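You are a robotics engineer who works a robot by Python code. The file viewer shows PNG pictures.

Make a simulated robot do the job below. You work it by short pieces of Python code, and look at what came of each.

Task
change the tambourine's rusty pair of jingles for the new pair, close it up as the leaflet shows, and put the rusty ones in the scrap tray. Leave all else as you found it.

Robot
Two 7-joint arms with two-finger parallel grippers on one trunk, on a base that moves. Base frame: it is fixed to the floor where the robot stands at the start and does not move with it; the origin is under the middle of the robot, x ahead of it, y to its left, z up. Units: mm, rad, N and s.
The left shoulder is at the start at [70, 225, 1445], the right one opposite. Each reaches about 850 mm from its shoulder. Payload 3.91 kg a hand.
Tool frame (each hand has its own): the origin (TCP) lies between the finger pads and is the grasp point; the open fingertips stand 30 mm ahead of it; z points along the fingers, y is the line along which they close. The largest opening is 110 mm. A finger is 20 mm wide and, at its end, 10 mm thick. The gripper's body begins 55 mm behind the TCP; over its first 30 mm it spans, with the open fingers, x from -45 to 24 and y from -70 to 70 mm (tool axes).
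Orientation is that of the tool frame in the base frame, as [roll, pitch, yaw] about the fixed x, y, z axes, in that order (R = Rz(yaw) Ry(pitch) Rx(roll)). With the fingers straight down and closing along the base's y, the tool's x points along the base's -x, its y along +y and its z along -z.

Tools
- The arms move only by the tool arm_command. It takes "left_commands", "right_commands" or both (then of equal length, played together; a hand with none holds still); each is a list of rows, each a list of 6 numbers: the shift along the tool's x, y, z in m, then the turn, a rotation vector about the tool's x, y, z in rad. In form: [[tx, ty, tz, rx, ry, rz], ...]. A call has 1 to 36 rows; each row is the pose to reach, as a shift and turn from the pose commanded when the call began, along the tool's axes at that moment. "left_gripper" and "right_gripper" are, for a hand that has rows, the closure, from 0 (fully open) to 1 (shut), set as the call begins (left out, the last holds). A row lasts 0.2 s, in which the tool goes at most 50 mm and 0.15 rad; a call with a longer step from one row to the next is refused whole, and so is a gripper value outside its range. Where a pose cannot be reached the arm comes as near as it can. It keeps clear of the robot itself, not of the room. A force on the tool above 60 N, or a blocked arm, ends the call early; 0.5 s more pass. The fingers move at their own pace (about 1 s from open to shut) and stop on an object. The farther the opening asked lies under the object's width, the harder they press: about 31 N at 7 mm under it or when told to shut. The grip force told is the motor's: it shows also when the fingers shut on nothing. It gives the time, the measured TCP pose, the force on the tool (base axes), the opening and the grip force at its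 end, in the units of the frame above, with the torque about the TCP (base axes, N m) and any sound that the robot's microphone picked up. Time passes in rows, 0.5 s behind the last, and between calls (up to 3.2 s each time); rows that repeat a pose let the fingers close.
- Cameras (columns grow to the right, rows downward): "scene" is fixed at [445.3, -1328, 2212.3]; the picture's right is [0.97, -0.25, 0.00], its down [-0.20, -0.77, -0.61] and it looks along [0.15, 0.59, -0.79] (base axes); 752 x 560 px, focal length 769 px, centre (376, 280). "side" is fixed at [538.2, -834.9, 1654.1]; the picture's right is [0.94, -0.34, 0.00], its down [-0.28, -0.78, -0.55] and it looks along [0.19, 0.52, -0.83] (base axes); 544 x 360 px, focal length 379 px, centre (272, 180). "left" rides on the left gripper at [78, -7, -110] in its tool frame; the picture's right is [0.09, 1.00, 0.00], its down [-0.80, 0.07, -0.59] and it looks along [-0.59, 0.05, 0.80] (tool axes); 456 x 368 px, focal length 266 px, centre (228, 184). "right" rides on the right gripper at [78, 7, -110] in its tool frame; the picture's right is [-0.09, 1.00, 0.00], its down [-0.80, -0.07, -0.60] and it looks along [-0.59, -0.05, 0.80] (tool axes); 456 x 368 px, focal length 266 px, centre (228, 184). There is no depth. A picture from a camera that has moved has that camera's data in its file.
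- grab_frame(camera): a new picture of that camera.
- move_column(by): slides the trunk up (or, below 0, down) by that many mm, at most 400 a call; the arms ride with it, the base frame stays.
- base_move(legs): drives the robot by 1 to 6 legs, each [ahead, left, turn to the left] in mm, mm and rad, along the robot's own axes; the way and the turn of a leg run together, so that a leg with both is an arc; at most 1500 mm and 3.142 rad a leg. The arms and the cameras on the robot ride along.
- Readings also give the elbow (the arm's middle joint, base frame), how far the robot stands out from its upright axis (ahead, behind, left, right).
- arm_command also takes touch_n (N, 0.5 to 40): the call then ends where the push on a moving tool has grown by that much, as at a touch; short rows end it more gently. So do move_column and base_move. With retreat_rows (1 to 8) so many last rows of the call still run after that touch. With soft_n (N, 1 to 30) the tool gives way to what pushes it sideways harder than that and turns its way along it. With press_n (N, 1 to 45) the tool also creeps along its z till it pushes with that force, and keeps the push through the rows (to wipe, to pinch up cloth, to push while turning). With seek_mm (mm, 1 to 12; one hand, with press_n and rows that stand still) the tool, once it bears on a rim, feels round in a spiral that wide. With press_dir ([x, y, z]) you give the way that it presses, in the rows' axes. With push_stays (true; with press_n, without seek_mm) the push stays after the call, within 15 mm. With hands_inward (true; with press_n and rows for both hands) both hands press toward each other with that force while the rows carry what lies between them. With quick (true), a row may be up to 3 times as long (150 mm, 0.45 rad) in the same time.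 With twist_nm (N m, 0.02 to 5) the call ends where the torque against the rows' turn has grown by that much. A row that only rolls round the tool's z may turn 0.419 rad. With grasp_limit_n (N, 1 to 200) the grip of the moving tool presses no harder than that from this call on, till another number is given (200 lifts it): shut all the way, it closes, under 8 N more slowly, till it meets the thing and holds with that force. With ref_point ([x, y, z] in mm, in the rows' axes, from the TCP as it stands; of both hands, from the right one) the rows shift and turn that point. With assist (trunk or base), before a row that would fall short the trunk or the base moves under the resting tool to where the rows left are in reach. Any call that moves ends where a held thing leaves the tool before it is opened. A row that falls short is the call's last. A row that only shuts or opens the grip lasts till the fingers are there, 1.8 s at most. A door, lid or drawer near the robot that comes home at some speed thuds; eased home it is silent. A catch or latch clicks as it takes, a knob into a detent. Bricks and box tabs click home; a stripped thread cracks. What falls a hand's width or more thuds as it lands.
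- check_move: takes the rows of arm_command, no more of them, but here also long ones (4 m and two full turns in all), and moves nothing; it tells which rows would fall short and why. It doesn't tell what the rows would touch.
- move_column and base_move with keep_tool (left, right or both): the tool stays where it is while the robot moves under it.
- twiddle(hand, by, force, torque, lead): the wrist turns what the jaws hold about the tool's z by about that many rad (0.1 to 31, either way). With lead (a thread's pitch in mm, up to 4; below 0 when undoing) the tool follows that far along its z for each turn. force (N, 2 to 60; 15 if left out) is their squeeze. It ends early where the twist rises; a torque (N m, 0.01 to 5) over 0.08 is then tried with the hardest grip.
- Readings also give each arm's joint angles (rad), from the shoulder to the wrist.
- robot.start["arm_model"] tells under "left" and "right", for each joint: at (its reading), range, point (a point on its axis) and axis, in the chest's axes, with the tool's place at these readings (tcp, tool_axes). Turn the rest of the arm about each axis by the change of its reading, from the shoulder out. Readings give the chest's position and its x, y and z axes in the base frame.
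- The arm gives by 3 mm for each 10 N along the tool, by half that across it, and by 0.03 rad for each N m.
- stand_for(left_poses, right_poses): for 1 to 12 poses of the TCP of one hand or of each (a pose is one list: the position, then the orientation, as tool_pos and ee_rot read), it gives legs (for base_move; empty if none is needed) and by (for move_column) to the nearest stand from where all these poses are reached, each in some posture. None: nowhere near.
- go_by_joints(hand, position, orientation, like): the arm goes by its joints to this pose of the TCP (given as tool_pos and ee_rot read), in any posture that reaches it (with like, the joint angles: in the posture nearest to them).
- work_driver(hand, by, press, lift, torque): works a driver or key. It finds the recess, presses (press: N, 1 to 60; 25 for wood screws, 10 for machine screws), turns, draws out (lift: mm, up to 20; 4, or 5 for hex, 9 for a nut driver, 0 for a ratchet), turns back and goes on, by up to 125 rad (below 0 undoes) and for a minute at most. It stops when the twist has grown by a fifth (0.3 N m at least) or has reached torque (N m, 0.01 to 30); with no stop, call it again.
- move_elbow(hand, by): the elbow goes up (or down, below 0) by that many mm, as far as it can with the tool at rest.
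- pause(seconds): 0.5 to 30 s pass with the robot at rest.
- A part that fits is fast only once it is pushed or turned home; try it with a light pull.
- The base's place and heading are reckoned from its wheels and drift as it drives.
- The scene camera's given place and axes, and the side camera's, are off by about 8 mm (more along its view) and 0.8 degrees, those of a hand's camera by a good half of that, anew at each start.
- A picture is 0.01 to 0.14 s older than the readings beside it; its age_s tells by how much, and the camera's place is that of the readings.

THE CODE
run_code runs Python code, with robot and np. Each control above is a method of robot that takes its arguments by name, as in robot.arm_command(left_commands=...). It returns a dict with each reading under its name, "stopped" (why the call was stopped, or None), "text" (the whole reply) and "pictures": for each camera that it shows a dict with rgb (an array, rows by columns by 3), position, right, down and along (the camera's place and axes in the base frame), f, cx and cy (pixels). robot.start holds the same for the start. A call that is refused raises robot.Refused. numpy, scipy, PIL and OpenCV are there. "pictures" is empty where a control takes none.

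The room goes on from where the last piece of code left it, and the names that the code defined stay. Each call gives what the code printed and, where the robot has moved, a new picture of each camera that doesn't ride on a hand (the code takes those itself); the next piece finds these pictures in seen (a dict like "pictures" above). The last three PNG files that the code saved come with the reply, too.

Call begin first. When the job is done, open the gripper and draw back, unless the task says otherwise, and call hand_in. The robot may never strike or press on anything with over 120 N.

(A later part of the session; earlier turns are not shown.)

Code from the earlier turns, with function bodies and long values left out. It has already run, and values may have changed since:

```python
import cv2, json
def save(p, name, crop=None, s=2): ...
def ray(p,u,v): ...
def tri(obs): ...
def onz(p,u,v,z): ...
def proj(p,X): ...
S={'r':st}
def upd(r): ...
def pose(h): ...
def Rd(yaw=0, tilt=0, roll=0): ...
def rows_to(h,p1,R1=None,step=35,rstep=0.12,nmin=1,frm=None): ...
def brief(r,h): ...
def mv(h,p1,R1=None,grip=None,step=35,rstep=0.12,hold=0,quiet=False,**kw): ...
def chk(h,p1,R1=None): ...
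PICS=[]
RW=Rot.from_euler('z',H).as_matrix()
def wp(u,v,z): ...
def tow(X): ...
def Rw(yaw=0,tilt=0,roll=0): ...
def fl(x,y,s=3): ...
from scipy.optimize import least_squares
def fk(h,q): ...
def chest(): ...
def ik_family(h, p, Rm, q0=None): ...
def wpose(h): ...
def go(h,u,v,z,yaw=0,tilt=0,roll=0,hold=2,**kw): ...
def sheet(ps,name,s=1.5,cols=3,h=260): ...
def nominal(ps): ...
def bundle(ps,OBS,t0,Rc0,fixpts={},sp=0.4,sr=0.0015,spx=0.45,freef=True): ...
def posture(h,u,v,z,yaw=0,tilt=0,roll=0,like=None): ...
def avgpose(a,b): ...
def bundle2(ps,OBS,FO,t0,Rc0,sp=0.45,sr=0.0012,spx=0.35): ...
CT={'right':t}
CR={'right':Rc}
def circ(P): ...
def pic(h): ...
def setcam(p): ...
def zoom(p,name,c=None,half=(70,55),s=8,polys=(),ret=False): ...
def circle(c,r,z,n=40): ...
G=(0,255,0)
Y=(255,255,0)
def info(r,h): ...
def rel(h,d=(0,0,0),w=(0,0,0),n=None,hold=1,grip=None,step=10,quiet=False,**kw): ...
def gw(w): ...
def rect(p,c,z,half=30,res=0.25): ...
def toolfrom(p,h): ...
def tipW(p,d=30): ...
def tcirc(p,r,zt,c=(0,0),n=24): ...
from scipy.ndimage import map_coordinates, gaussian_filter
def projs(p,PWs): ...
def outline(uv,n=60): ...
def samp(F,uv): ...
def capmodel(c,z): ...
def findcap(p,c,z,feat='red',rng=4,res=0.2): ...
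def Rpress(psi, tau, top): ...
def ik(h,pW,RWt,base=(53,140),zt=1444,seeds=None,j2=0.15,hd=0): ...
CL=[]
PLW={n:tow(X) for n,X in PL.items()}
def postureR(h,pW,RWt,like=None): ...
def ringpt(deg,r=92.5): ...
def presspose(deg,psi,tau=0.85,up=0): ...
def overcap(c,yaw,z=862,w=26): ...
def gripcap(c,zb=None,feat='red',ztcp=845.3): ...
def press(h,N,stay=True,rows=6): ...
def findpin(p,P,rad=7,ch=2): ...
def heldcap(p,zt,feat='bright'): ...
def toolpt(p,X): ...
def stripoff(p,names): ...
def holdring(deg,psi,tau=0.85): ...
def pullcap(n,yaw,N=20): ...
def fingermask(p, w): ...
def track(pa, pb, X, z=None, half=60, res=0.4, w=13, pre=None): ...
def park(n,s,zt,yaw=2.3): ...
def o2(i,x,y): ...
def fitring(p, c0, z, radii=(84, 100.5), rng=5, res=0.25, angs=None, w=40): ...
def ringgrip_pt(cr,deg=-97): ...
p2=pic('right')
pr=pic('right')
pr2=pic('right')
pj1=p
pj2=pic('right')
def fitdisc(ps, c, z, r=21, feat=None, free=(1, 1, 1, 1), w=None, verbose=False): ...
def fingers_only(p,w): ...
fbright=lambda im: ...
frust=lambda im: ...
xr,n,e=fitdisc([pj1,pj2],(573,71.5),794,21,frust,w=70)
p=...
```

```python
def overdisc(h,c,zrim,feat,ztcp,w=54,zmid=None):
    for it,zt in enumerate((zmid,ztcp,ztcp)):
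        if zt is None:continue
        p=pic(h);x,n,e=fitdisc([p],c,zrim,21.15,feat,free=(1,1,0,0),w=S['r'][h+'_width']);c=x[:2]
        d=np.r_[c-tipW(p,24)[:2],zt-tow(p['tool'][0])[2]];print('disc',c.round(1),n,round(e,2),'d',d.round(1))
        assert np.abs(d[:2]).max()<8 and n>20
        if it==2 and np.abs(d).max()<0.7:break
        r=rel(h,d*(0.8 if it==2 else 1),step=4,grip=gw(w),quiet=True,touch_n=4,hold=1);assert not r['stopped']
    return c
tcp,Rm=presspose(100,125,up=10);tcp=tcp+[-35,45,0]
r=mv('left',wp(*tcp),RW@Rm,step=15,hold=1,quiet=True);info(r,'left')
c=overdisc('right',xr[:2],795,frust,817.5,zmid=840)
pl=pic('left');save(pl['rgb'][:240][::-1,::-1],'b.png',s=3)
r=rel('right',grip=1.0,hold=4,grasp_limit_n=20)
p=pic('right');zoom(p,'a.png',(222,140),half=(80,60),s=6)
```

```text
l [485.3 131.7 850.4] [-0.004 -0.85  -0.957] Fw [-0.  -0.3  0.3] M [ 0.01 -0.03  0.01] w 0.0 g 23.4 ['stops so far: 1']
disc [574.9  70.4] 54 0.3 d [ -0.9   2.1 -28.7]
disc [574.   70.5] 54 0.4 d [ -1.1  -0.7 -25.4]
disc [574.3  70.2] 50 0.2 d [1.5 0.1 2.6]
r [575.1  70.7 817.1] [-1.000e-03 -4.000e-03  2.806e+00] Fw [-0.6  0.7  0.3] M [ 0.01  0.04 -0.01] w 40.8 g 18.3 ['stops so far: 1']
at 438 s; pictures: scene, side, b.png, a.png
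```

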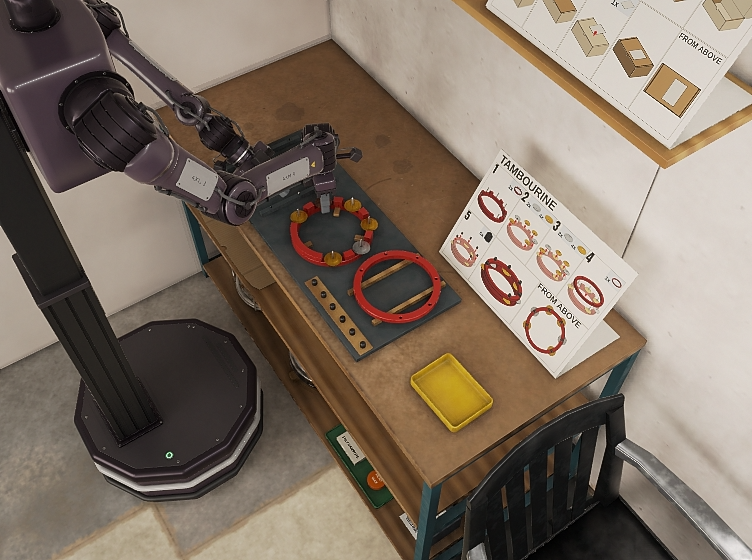

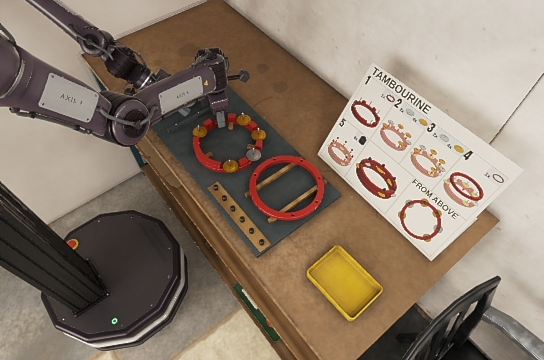

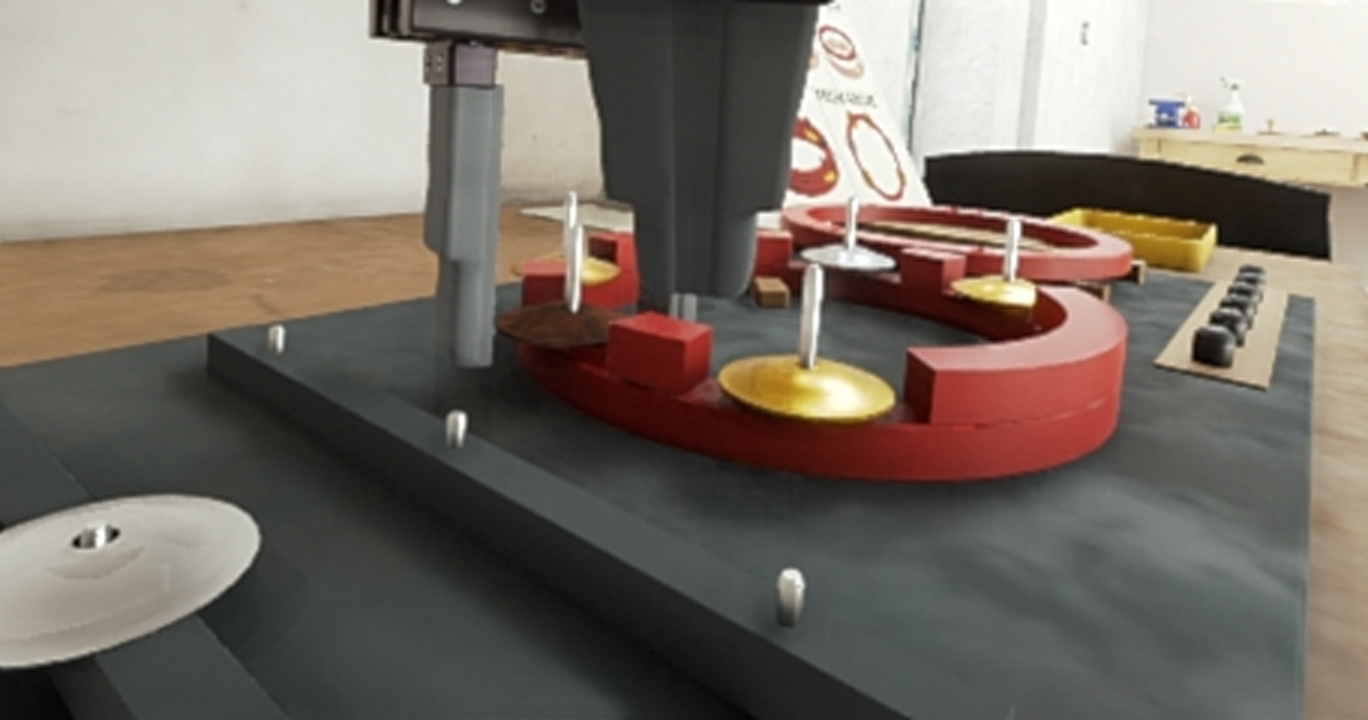

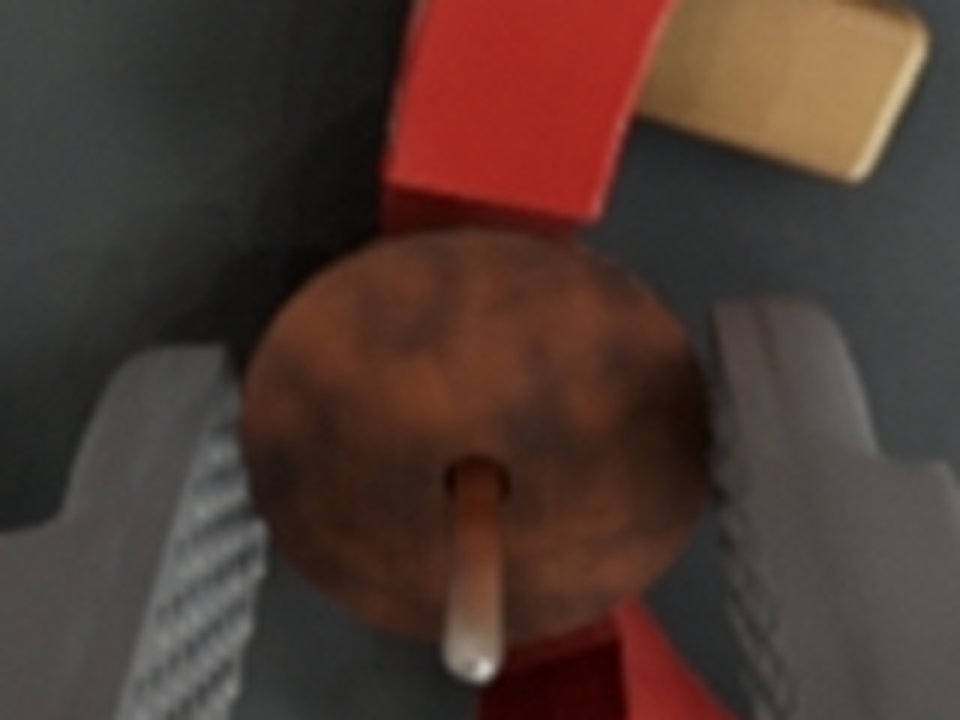

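```python
PJ0=p
r=rel('right',(0,0,18),n=15,hold=1,touch_n=3)
pl=pic('left');save(pl['rgb'][:240][::-1,::-1],'b.png',(120,40,260,140),s=7)
```

```text
r [575.2  70.6 836.2] [-1.000e-03 -4.000e-03  2.806e+00] Fw [-0.2  0.1 -0.5] M [-0.01 -0.02 -0.04] w 40.8 g 17.4 ['stops so far: 1']
at 441 s; pictures: scene, side, b.png
```

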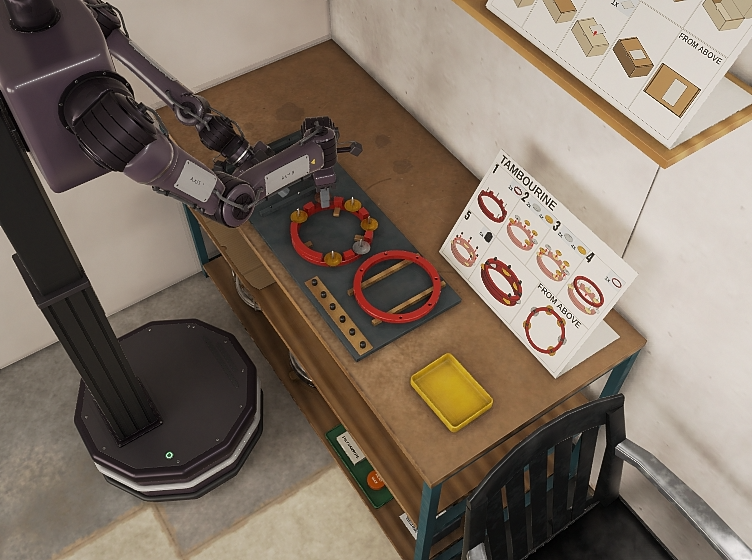

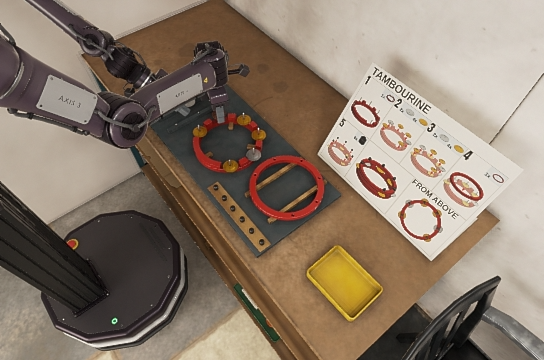

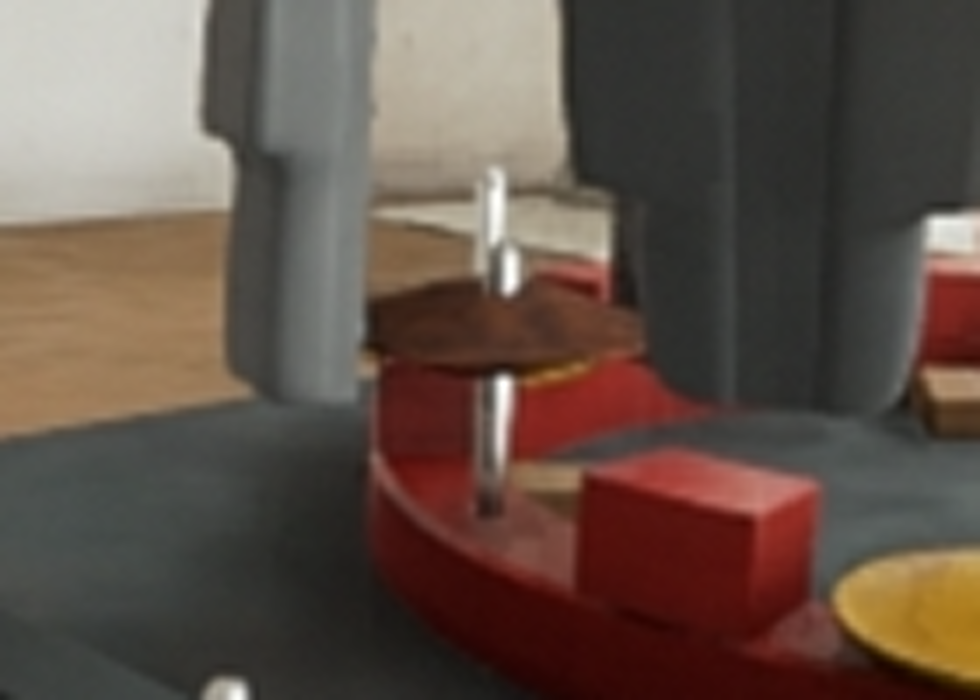

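```python
r=rel('right',(0,0,22),n=12,hold=1,touch_n=3)
pl=pic('left');save(pl['rgb'][:240][::-1,::-1],'b.png',(120,10,260,130),s=7)
r=rel('right',(0,0,32),step=8,hold=0,quiet=True)
go('right',540,-80,890,yaw=2.3,step=18,rstep=0.06,hold=1)
p=pic('right');zoom(p,'a.png',(222,140),half=(80,60),s=4)
rel('left',(0,60,70),step=20,quiet=True)
r=posture('left',540,270,900,yaw=-1.2,like=[0.2,0,-0.2,1.4,0,-1.6,-1.0])
b1=[q for q in PICS if q.get('h')=='right'][0]
print('tray?',tow(onz(pr,715/1.8,140/1.8,795)).round(),tow(onz(pr,692/1.8,357/1.8,795)).round(),tow(onz(seen['scene'],452,392,780)).round(),tow(onz(seen['scene'],397,287,798)).round())
```

```text
r [573.4  70.  858.1] [-1.000e-03 -4.000e-03  2.806e+00] Fw [-0.5 -0.3  0.4] M [ 0.03  0.01 -0.02] w 40.8 g 17.7 ['stops so far: 1']
right [538.8 -81.5 890.9] [-2.000e-03 -1.000e-03  2.305e+00] F [-0.1, -0.5, 0.0] w 40.8 q [ 0.2  -0.02  0.18  1.43 -0.9  -1.64 -1.58] 
left [539.7 269.9 899.5] [-6.000e-03 -1.000e-03 -1.204e+00] [ 0.16 -0.05 -0.16  1.48 -0.25 -1.65 -0.79] None
tray? [ 569. -444.  795.] [ 471. -449.  795.] [ 519. -502.  780.] [ 575. -221.  798.]
at 452 s; pictures: scene, side, b.png, a.png
```

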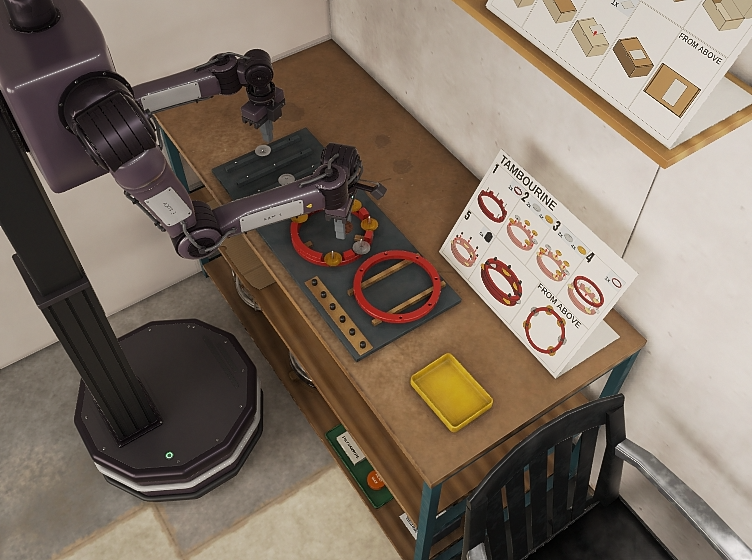

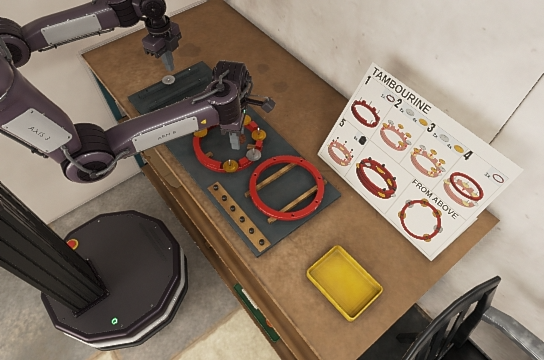

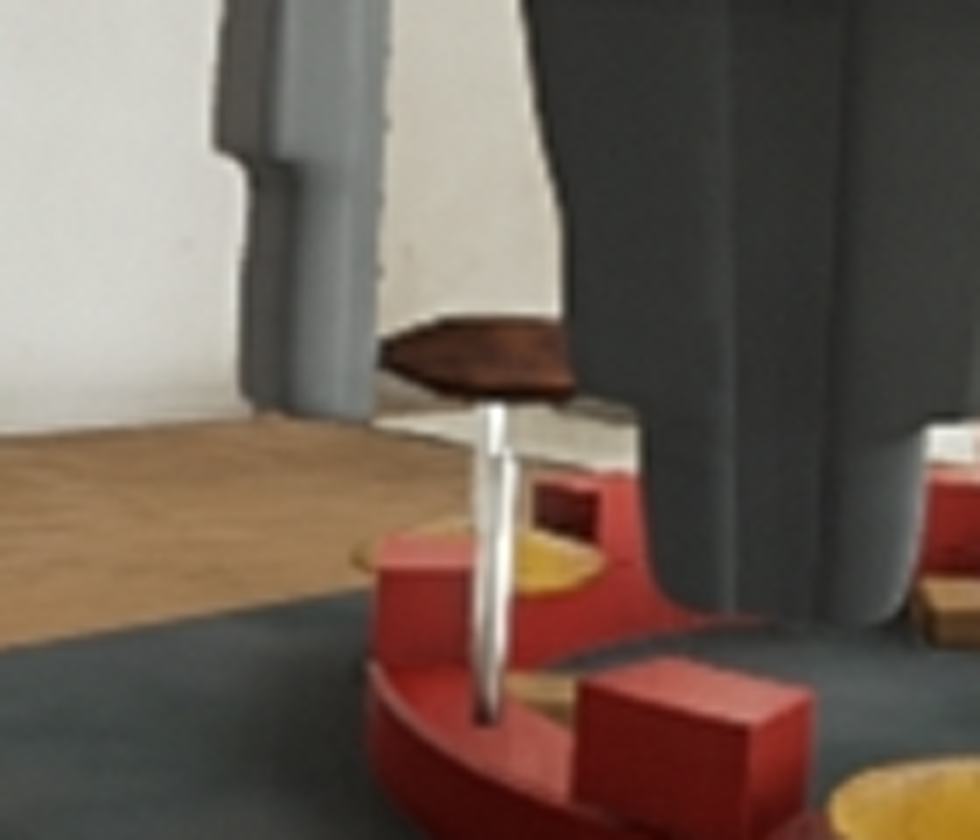

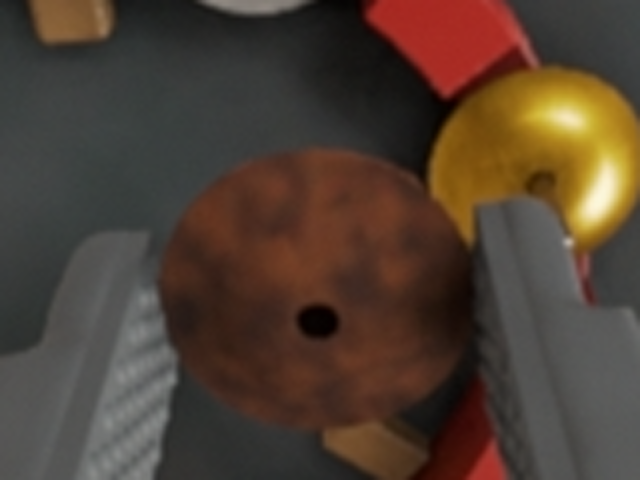

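```python
r=upd(robot.base_move(legs=[[0,-160,0]]));info(r,'right');print(r['robot x, y, heading'],tow(r['chest position']))
go('right',520,-500,890,yaw=1.3,step=18,rstep=0.06,hold=2)
p=pic('right');save(p['rgb'][:240],'a.png',s=2.5)
```

```text
r [ 536.8 -237.   890.2] [-1.000e-03  1.000e-03  2.298e+00] Fw [ 0.8 -0.2 -0.5] M [0.01 0.01 0.01] w 40.8 g 17.5 ['stops so far: 1']
[191.8, -292.0, 0.345] [  51.78120427  -17.65239034 1374.6       ]
right [ 519.2 -501.8  888.8] [ 1.000e-03 -1.000e-03  1.303e+00] F [0.7, 0.5, -1.0] w 40.8 q [ 0.3   0.23  0.63  1.19 -0.61 -1.56 -1.36]
at 462 s; pictures: scene, side, a.png
```

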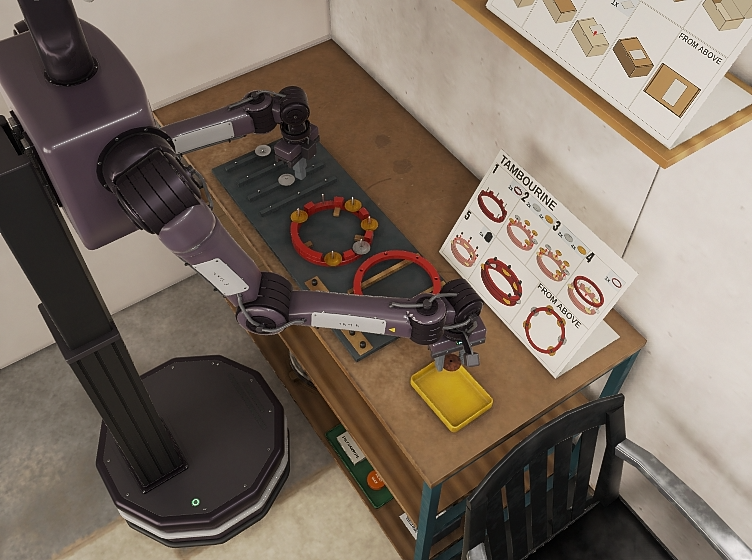

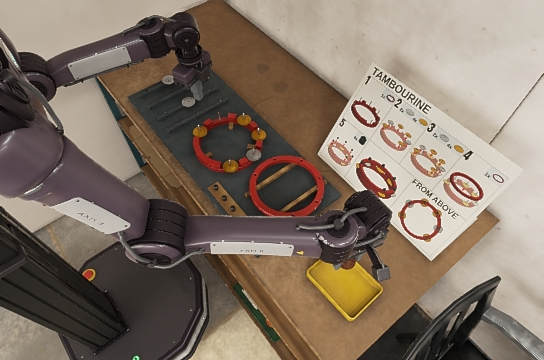

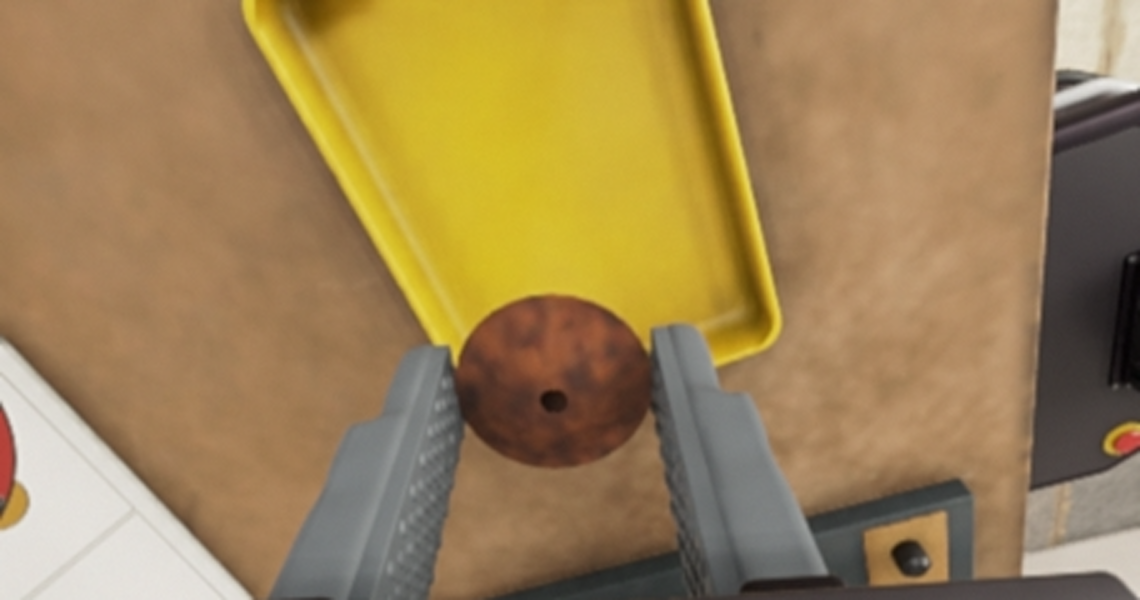

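```python
cs=[tow(onz(p,x/2.5,y/2.5,792)) for x,y in[(247,10),(778,340),(437,345),(708,0)]];print(np.round(cs))
ctr=(cs[0]+cs[1])/2;print(ctr)
go('right',ctr[0],ctr[1],835,yaw=1.5,step=12,rstep=0.05,hold=1)
p=pic('right')
r=rel('right',(0,0,-45),n=24,hold=0,touch_n=3)
assert r['stopped'] and wpose('right')[0][2]<806
r=rel('right',(0,0,0.8),n=1,quiet=True)
r=rel('right',grip=gw(52),hold=3)
r=rel('right',(0,0,70),step=10,quiet=True)
p2=pic('right');sheet([p,p2],'a.png',s=1.8,cols=2)
```

```text
[[ 567. -588.  792.]
 [ 462. -454.  792.]
 [ 566. -491.  792.]
 [ 462. -550.  792.]]
[ 514.31517801 -520.71620291  792.        ]
right [ 513.8 -518.1  835.7] [-1.000e-03  0.000e+00  1.495e+00] F [-0.4, -0.9, -0.9] w 40.8 q [ 0.3   0.34  0.53  0.96 -0.64 -1.35 -1.48] 
r [ 514.  -517.1  793.7] [-1.000e-03  0.000e+00  1.495e+00] Fw [ 0.3 -0.3  1.1] M [-0.01 -0.03 -0.02] w 40.8 g 17.6 ['stops so far: 1', "stopped in row 24 (right hand): the force on the tool changed by as much as was asked; the commanded pose now lies on the row's line, as far along as the tool got"]
r [ 514.9 -517.3  796. ] [ 2.000e-03 -1.000e-03  1.495e+00] Fw [ 0.1 -0.   0.2] M [-0.01  0.    0.01] w 52.1 g 0.0 ['stops so far: 1']
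at 474 s; pictures: scene, side, a.png
```

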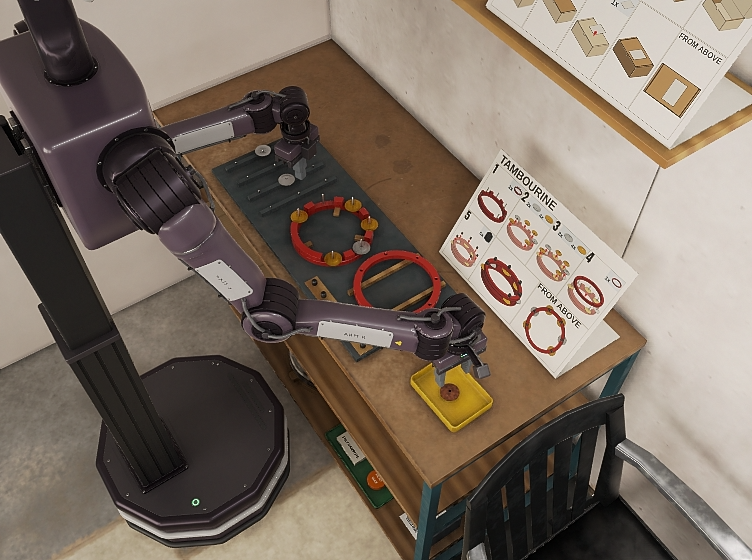

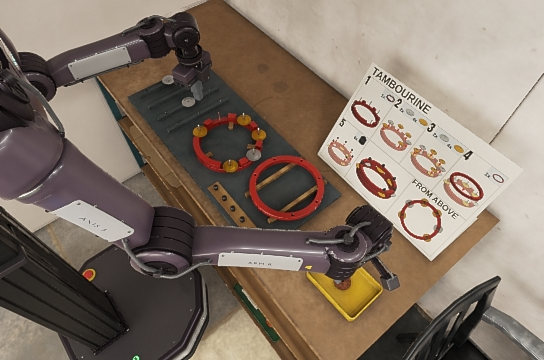

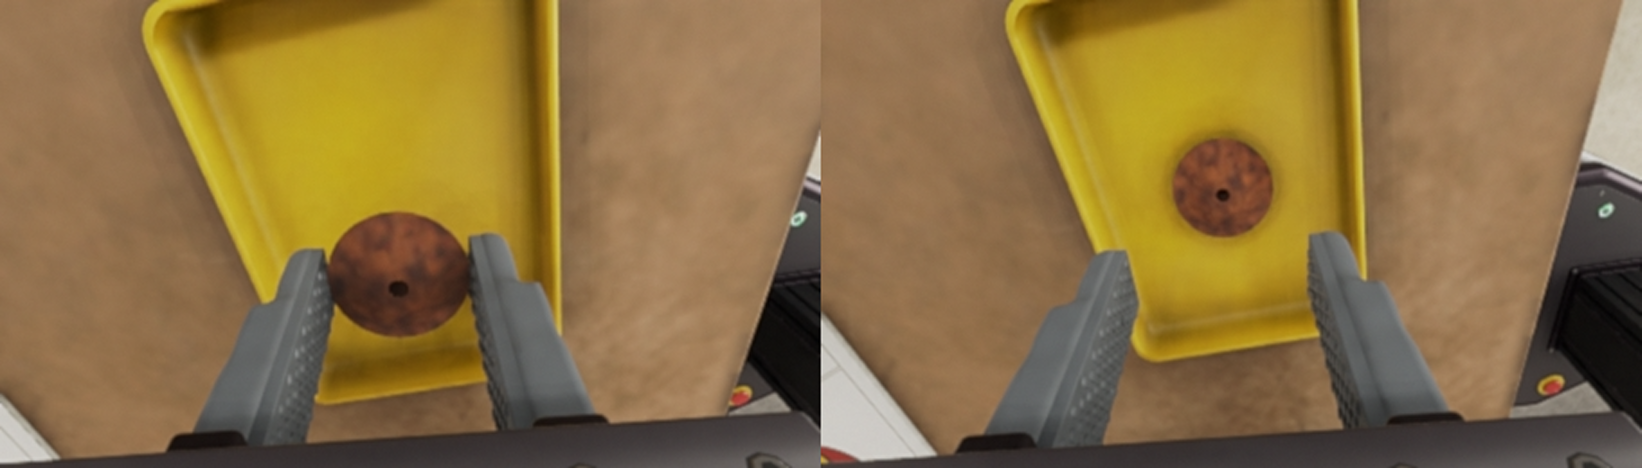

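```python
go('right',500,-330,900,yaw=1.5,hold=0)
PV=[]
for a in [(573,70,880,-1.9),(573,70,880,-1.1),(573,70,880,0.6),(573,70,880,-0.33)]:
    go('left',*a,grip=gw(60));PV.append(pic('left'))
sheet(PV,'a.png',s=1.8,cols=2)
for p in PV:print(findpin(p,(573,70,823),rad=9))
```

```text
right [ 497.2 -329.1  901.7] [-0.002  0.     1.504] F [-0.4, 0.3, 0.0] w 52.1 q [ 0.09 -0.05  0.43  1.6  -0.76 -1.69 -1.18] 
left [572.7  69.7 881. ] [-0.005  0.002 -1.902] F [0.3, 0.0, 0.3] w 60.8 q [ 0.35 -0.06 -0.22  1.19 -0.52 -1.54 -1.15] 
left [573.4  73.6 878.6] [ 0.003 -0.005 -1.101] F [-0.2, -0.1, 0.6] w 60.8 q [ 0.3  -0.08 -0.26  1.24 -0.15 -1.55 -0.68] 
left [573.2  67.4 880.5] [ 0.003 -0.001  0.601] F [-0.1, 0.0, -0.4] w 60.8 q [ 0.32 -0.13 -0.35  1.2   0.49 -1.54  0.48] 
left [572.7  71.6 880. ] [-0.005 -0.002 -0.329] F [-0.5, 0.1, -1.0] w 60.8 q [ 0.3  -0.1  -0.28  1.24  0.03 -1.55 -0.06] 
(array([573.01251566,  74.26846595, 823.        ]), np.float64(140.38086295190877), array([223.24546802, 128.88318554]))
(array([572.98001065,  75.33200778, 823.        ]), np.float64(105.63867972897296), array([225.33795908, 132.55255301]))
(array([572.90155448,  74.20172463, 823.        ]), np.float64(137.51655998240324), array([232.09445199, 139.67717609]))
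(array([571.93562001,  73.94709713, 823.        ]), np.float64(116.21245118556513), array([229.03332862, 131.88836821]))
at 486 s; pictures: scene, side, a.png
```

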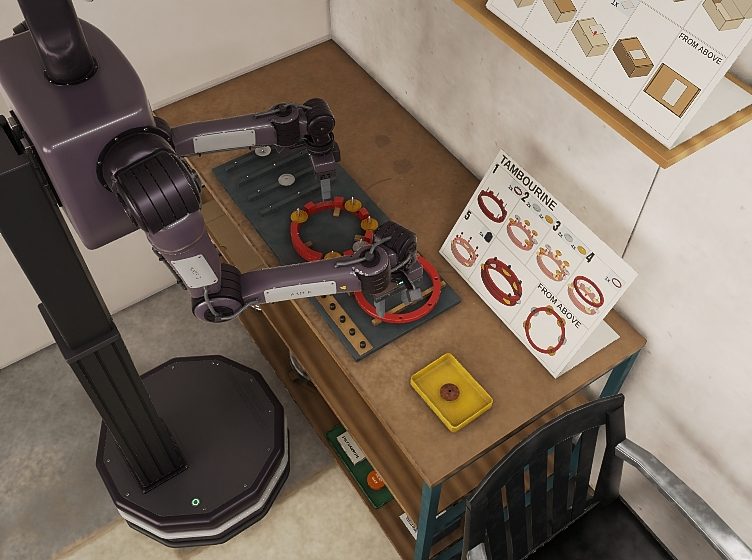

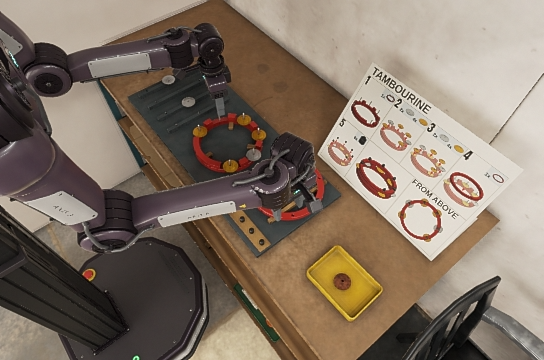

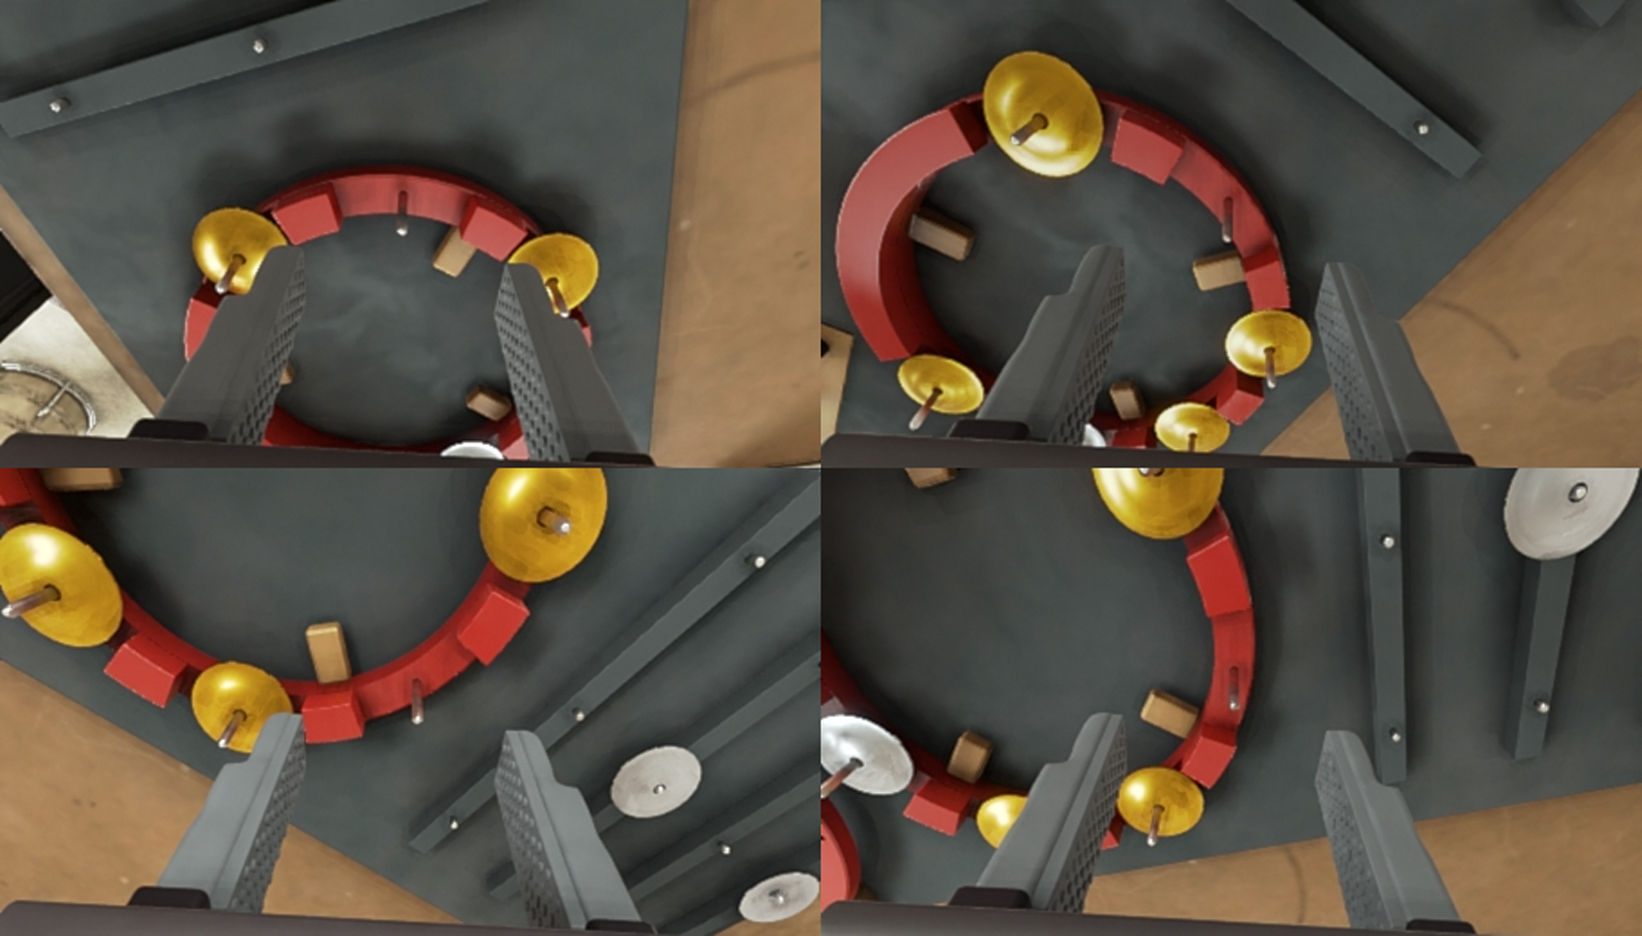

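```python
P5=np.array([572.7,74.4,823.0])
pv=PV[3]
LM={n:findpin(pv,PLW[n]+[0,3,0],rad=9)[0] for n in('k1m','k1f','k2f')};print({n:(LM[n]-PLW[n]).round(1) for n in LM})
drift=np.mean([LM[n]-PLW[n] for n in LM],0);print(drift)
c=np.array([543.8,319.8])+drift[:2]
go('left',c[0],c[1],880,yaw=-0.15,hold=0)
go('left',c[0],c[1],850,yaw=-0.15,step=12)
p=pic('left');print(fitdisc([p],c,790.7,21.15,fbright,free=(1,1,0,0),w=60))
zoom(p,'b.png',(228,120),half=(60,50),s=7)
c=overdisc('left',c,790.7,fbright,814.5,zmid=830)
r=rel('left',grip=1.0,hold=4,grasp_limit_n=22)
p=pic('left');zoom(p,'a.png',(230,145),half=(70,55),s=7)
```

```text
{'k1m': array([-1.5,  2.8,  0. ]), 'k1f': array([-1.3,  3.1,  0. ]), 'k2f': array([-1.6,  3. ,  0. ])}
[-1.4487285   2.99919904  0.        ]
left [540.1 323.4 880. ] [ 0.     0.    -0.148] F [-0.6, -1.1, 0.1] w 60.8 q [ 0.18  0.05  0.27  1.41 -0.1  -1.59 -0.32] 
left [544.4 321.7 850.1] [ 0.001 -0.001 -0.148] F [-0.5, -0.2, -0.1] w 60.8 q [ 0.19  0.06  0.26  1.3  -0.1  -1.5  -0.32] 
(array([541.8968067 , 324.92464636, 790.7       ,  21.15      ]), 72, np.float64(0.29195262522307286))
disc [541.9 324.9] 72 0.29 d [ -2.7   3.4 -19.7]
disc [541.2 325.2] 72 0.28 d [ -0.6  -0.5 -15.9]
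disc [540.8 324.6] 72 0.42 d [-0.6 -1.2  0.2]
l [540.7 326.3 815.2] [-0.005 -0.002 -0.148] Fw [-0.7  0.1  0.1] M [-0.01  0.03 -0.03] w 40.6 g 18.5 ['stops so far: 1']
at 496 s; pictures: scene, side, b.png, a.png
```

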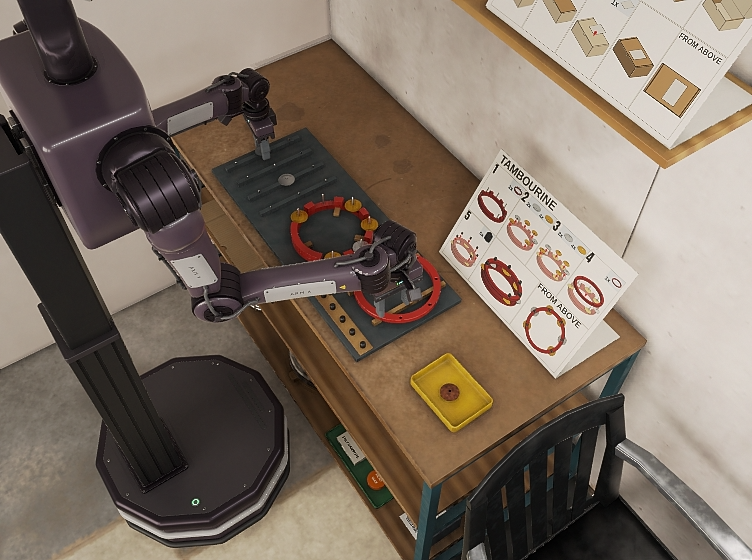

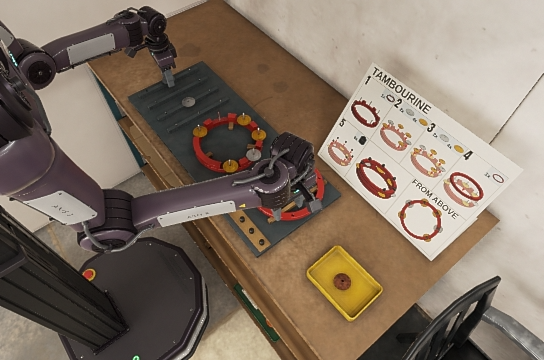

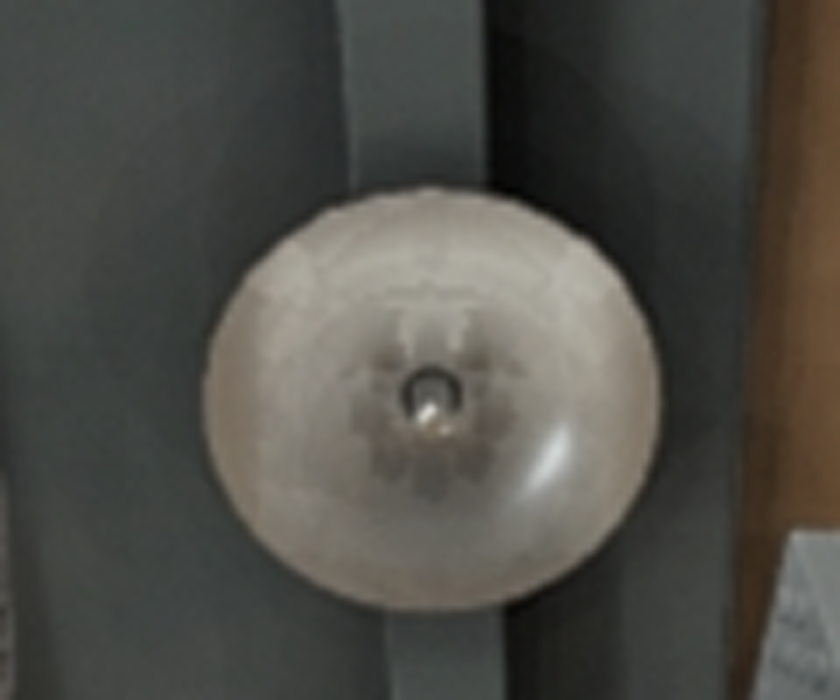

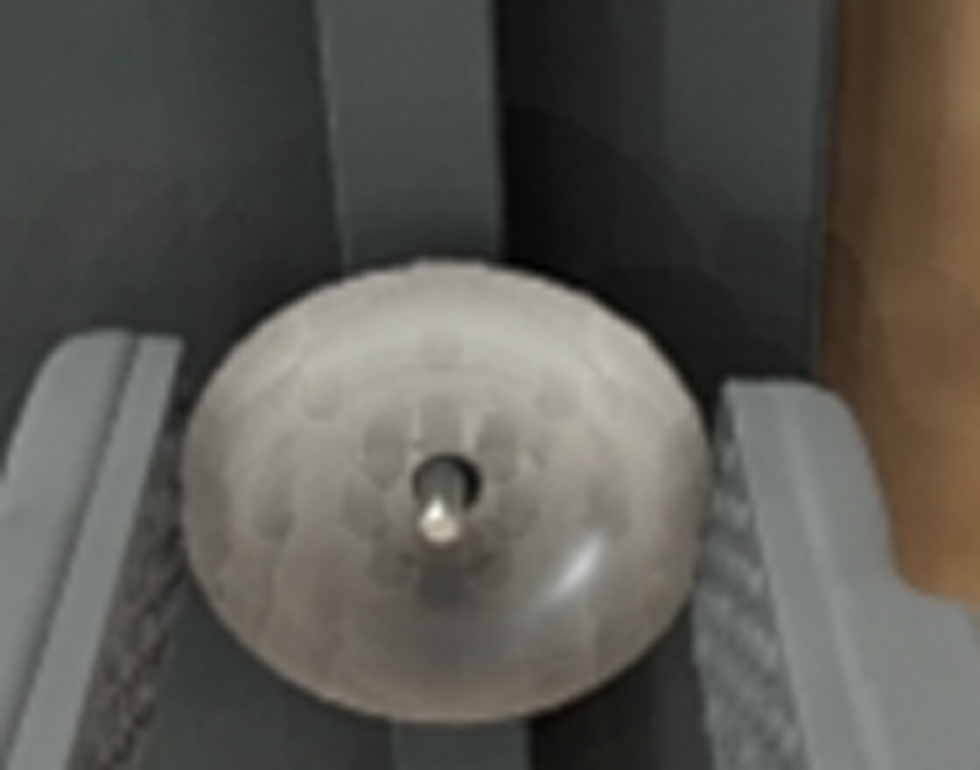

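```python
zg=tow(p['tool'][0])[2];ZT=zg-790.7
r=rel('left',(0,0,14),n=10,hold=0,touch_n=3)
r=rel('left',(0,0,60),step=12,hold=0,quiet=True)
go('left',P5[0],P5[1]+3,895,yaw=-0.33,step=20,hold=1)
go('left',P5[0]+4,P5[1],893,yaw=-0.33,step=20,hold=2)
p=pic('left')
def inhand(p,zt):
    c=tipW(p,zt);x,n,e=fitdisc([p],c[:2],c[2],21.15,fbright,free=(1,1,0,0),w=41)
    x2,n2,e2=fitdisc([p],x[:2],c[2],21.15,fbright,free=(1,1,1,0),w=41)
    T=lambda x:p['tool'][1].T@(wp(*x[:3])-p['tool'][0])
    print('rim in tool',T(x).round(1),n,round(e,2),'free z',T(x2).round(1),round(e2,2));return T(x),x
def findhole(p,uv,rad=9):
    F=gaussian_filter(p['rgb'].mean(2),0.5);yy,xx=np.mgrid[:F.shape[0],:F.shape[1]]+0.5
    for it in range(3):
        d2=(xx-uv[0])**2+(yy-uv[1])**2;bg=np.median(F[(d2>(rad-1)**2)&(d2<(rad+2)**2)]);lo=F[d2<rad**2].min()
        w=np.clip((bg-F)/(bg-lo)-0.3,0,0.3)*(d2<rad**2);uv=np.array([(w*xx).sum(),(w*yy).sum()])/w.sum()
    return uv,np.sqrt(w.sum()/0.3/np.pi)
hj,x=inhand(p,ZT);cuv=projs(p,[x[:3]])[0];huv,hr=findhole(p,cuv);print('rim centre px',cuv,'hole px',huv,hr,'expected if 4 lower',projs(p,[x[:3]-[0,0,4]]),'if 4 higher',projs(p,[x[:3]+[0,0,4]]))
print(findpin(p,P5))
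zoom(p,'a.png',(230,125),half=(90,75),s=6,polys=[(circle(x,21.15,x[2],60),G),([P5],Y)])
```

```text
l [539.2 324.2 828.3] [-0.005 -0.002 -0.148] Fw [ 0.3  0.2 -0.1] M [ 0.   -0.02 -0.01] w 40.6 g 18.8 ['stops so far: 1']
left [574.3  79.  892.9] [ 0.002 -0.001 -0.333] F [0.6, -0.6, -1.1] w 40.6 q [ 0.3  -0.08 -0.27  1.28 -0.01 -1.59 -0.04] 
left [578.   73.4 893.8] [ 0.002 -0.001 -0.333] F [-0.5, 0.4, -0.5] w 40.6 q [ 0.31 -0.09 -0.27  1.27 -0.   -1.59 -0.04] 
rim in tool [-0.4 -0.3 23.8] 43 0.18 free z [-0.7 -0.2 24.3] 0.18
rim centre px [223.59202552 163.39650489] hole px [223.76923193 163.07451074] 5.935936027450504 expected if 4 lower [[223.68813769 159.49750897]] if 4 higher [[223.49160184 167.4704063 ]]
(array([573.07267284,  74.41857663, 823.        ]), np.float64(123.86161786714507), array([223.16085888, 118.22947485]))
at 503 s; pictures: scene, side, a.png
```

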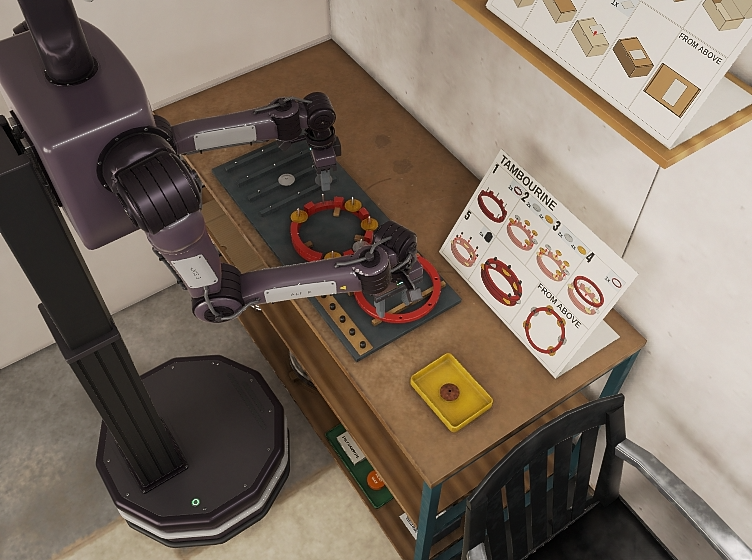

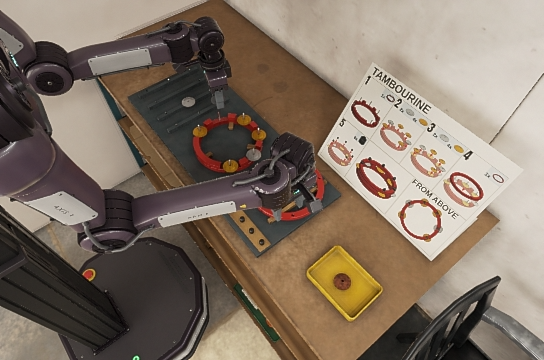

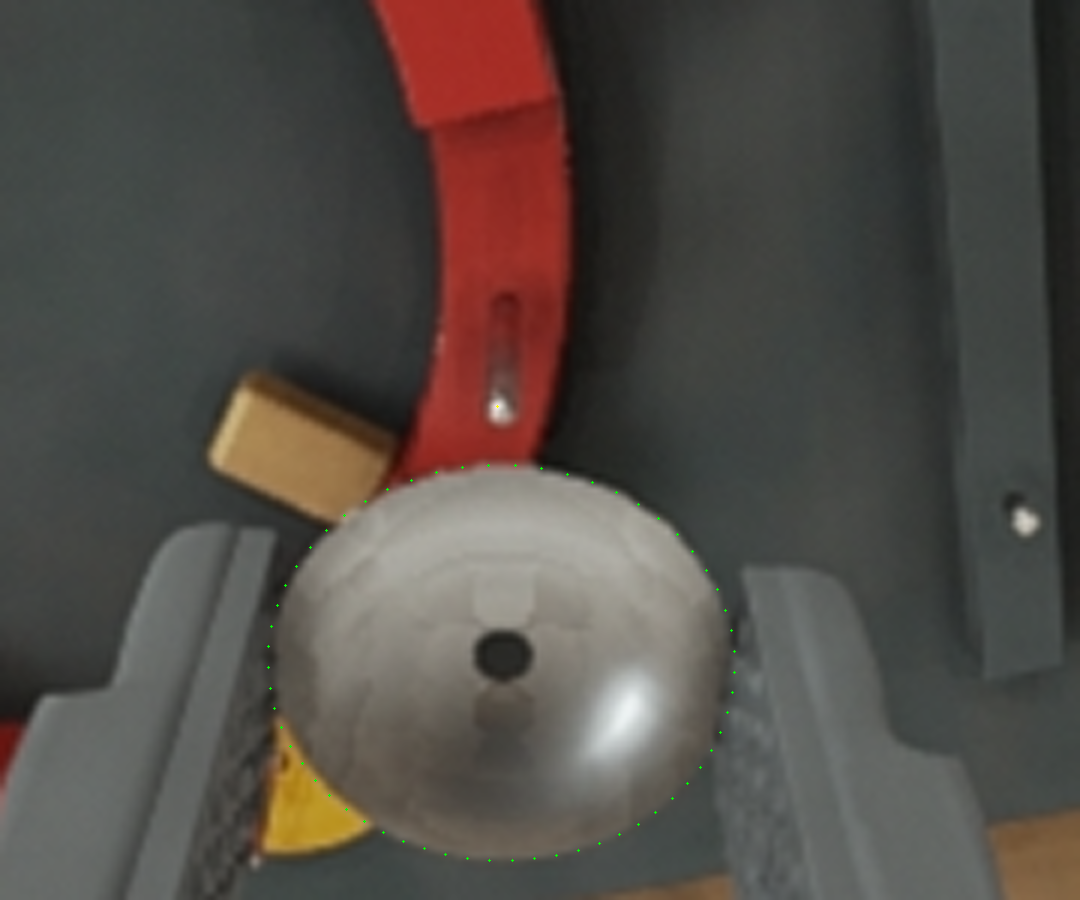

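```python
def lmshift(p,ref):
    ds=[]
    for n,X in ref.items():
        uv=projs(p,[X])[0]
        if 6<uv[0]<450 and 6<uv[1]<222 and fingers_only(p,41)[int(uv[1]),int(uv[0])]:
            Y_,s_,_=findpin(p,X,rad=7)
            if s_>50:ds.append(Y_-X)
    return np.mean(ds,0),len(ds)
refs=[]
for q in PV+[p]:
    sh,n=lmshift(q,{k:LM[k] for k in('k1m','k1f')});refs.append(findpin(q,P5)[0]-sh);print(refs[-1].round(1),n)
P5r=np.mean(refs,0);print(P5r)
LM2={k:LM[k] for k in('k1m','k1f')}
hole=np.array([-0.5,-0.25,28.3]);rayT=(CT['left']-hole)/(hole[2]-CT['left'][2])
def miss(p,gap):
    sh,n=lmshift(p,LM2);tip=P5r+sh
    rw=RW.T@p['tool'][1]@rayT
    return tip+rw*gap-toolpt(p,hole),n,tip
d,n,tip=miss(p,5);print(d,n)
rel('left',d+[0,0,8],step=8,quiet=True,hold=1)
p=pic('left');d,n,tip=miss(p,5);print(d.round(1),n)
rel('left',d,step=3,quiet=True,hold=2,touch_n=2)
p=pic('left');d,n,tip=miss(p,5);print(d.round(1),n)
zoom(p,'a.png',(224,160),half=(22,18),s=20,polys=[([tip],G),([toolpt(p,hole)],Y)])
```

```text
[574.3  74.4 823. ] 1
[572.6  74.5 823. ] 1
[572.7  73.1 823. ] 2
[571.9  73.9 823. ] 2
[572.3  74.  823. ] 2
[572.75422626  73.98139709 823.        ]
[ -8.62219132   1.52212032 -37.09290203] 2
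[ 0.7 -0.2 -8.4] 2
[-0.   2.3  0.4] 2
at 506 s; pictures: scene, side, a.png
```

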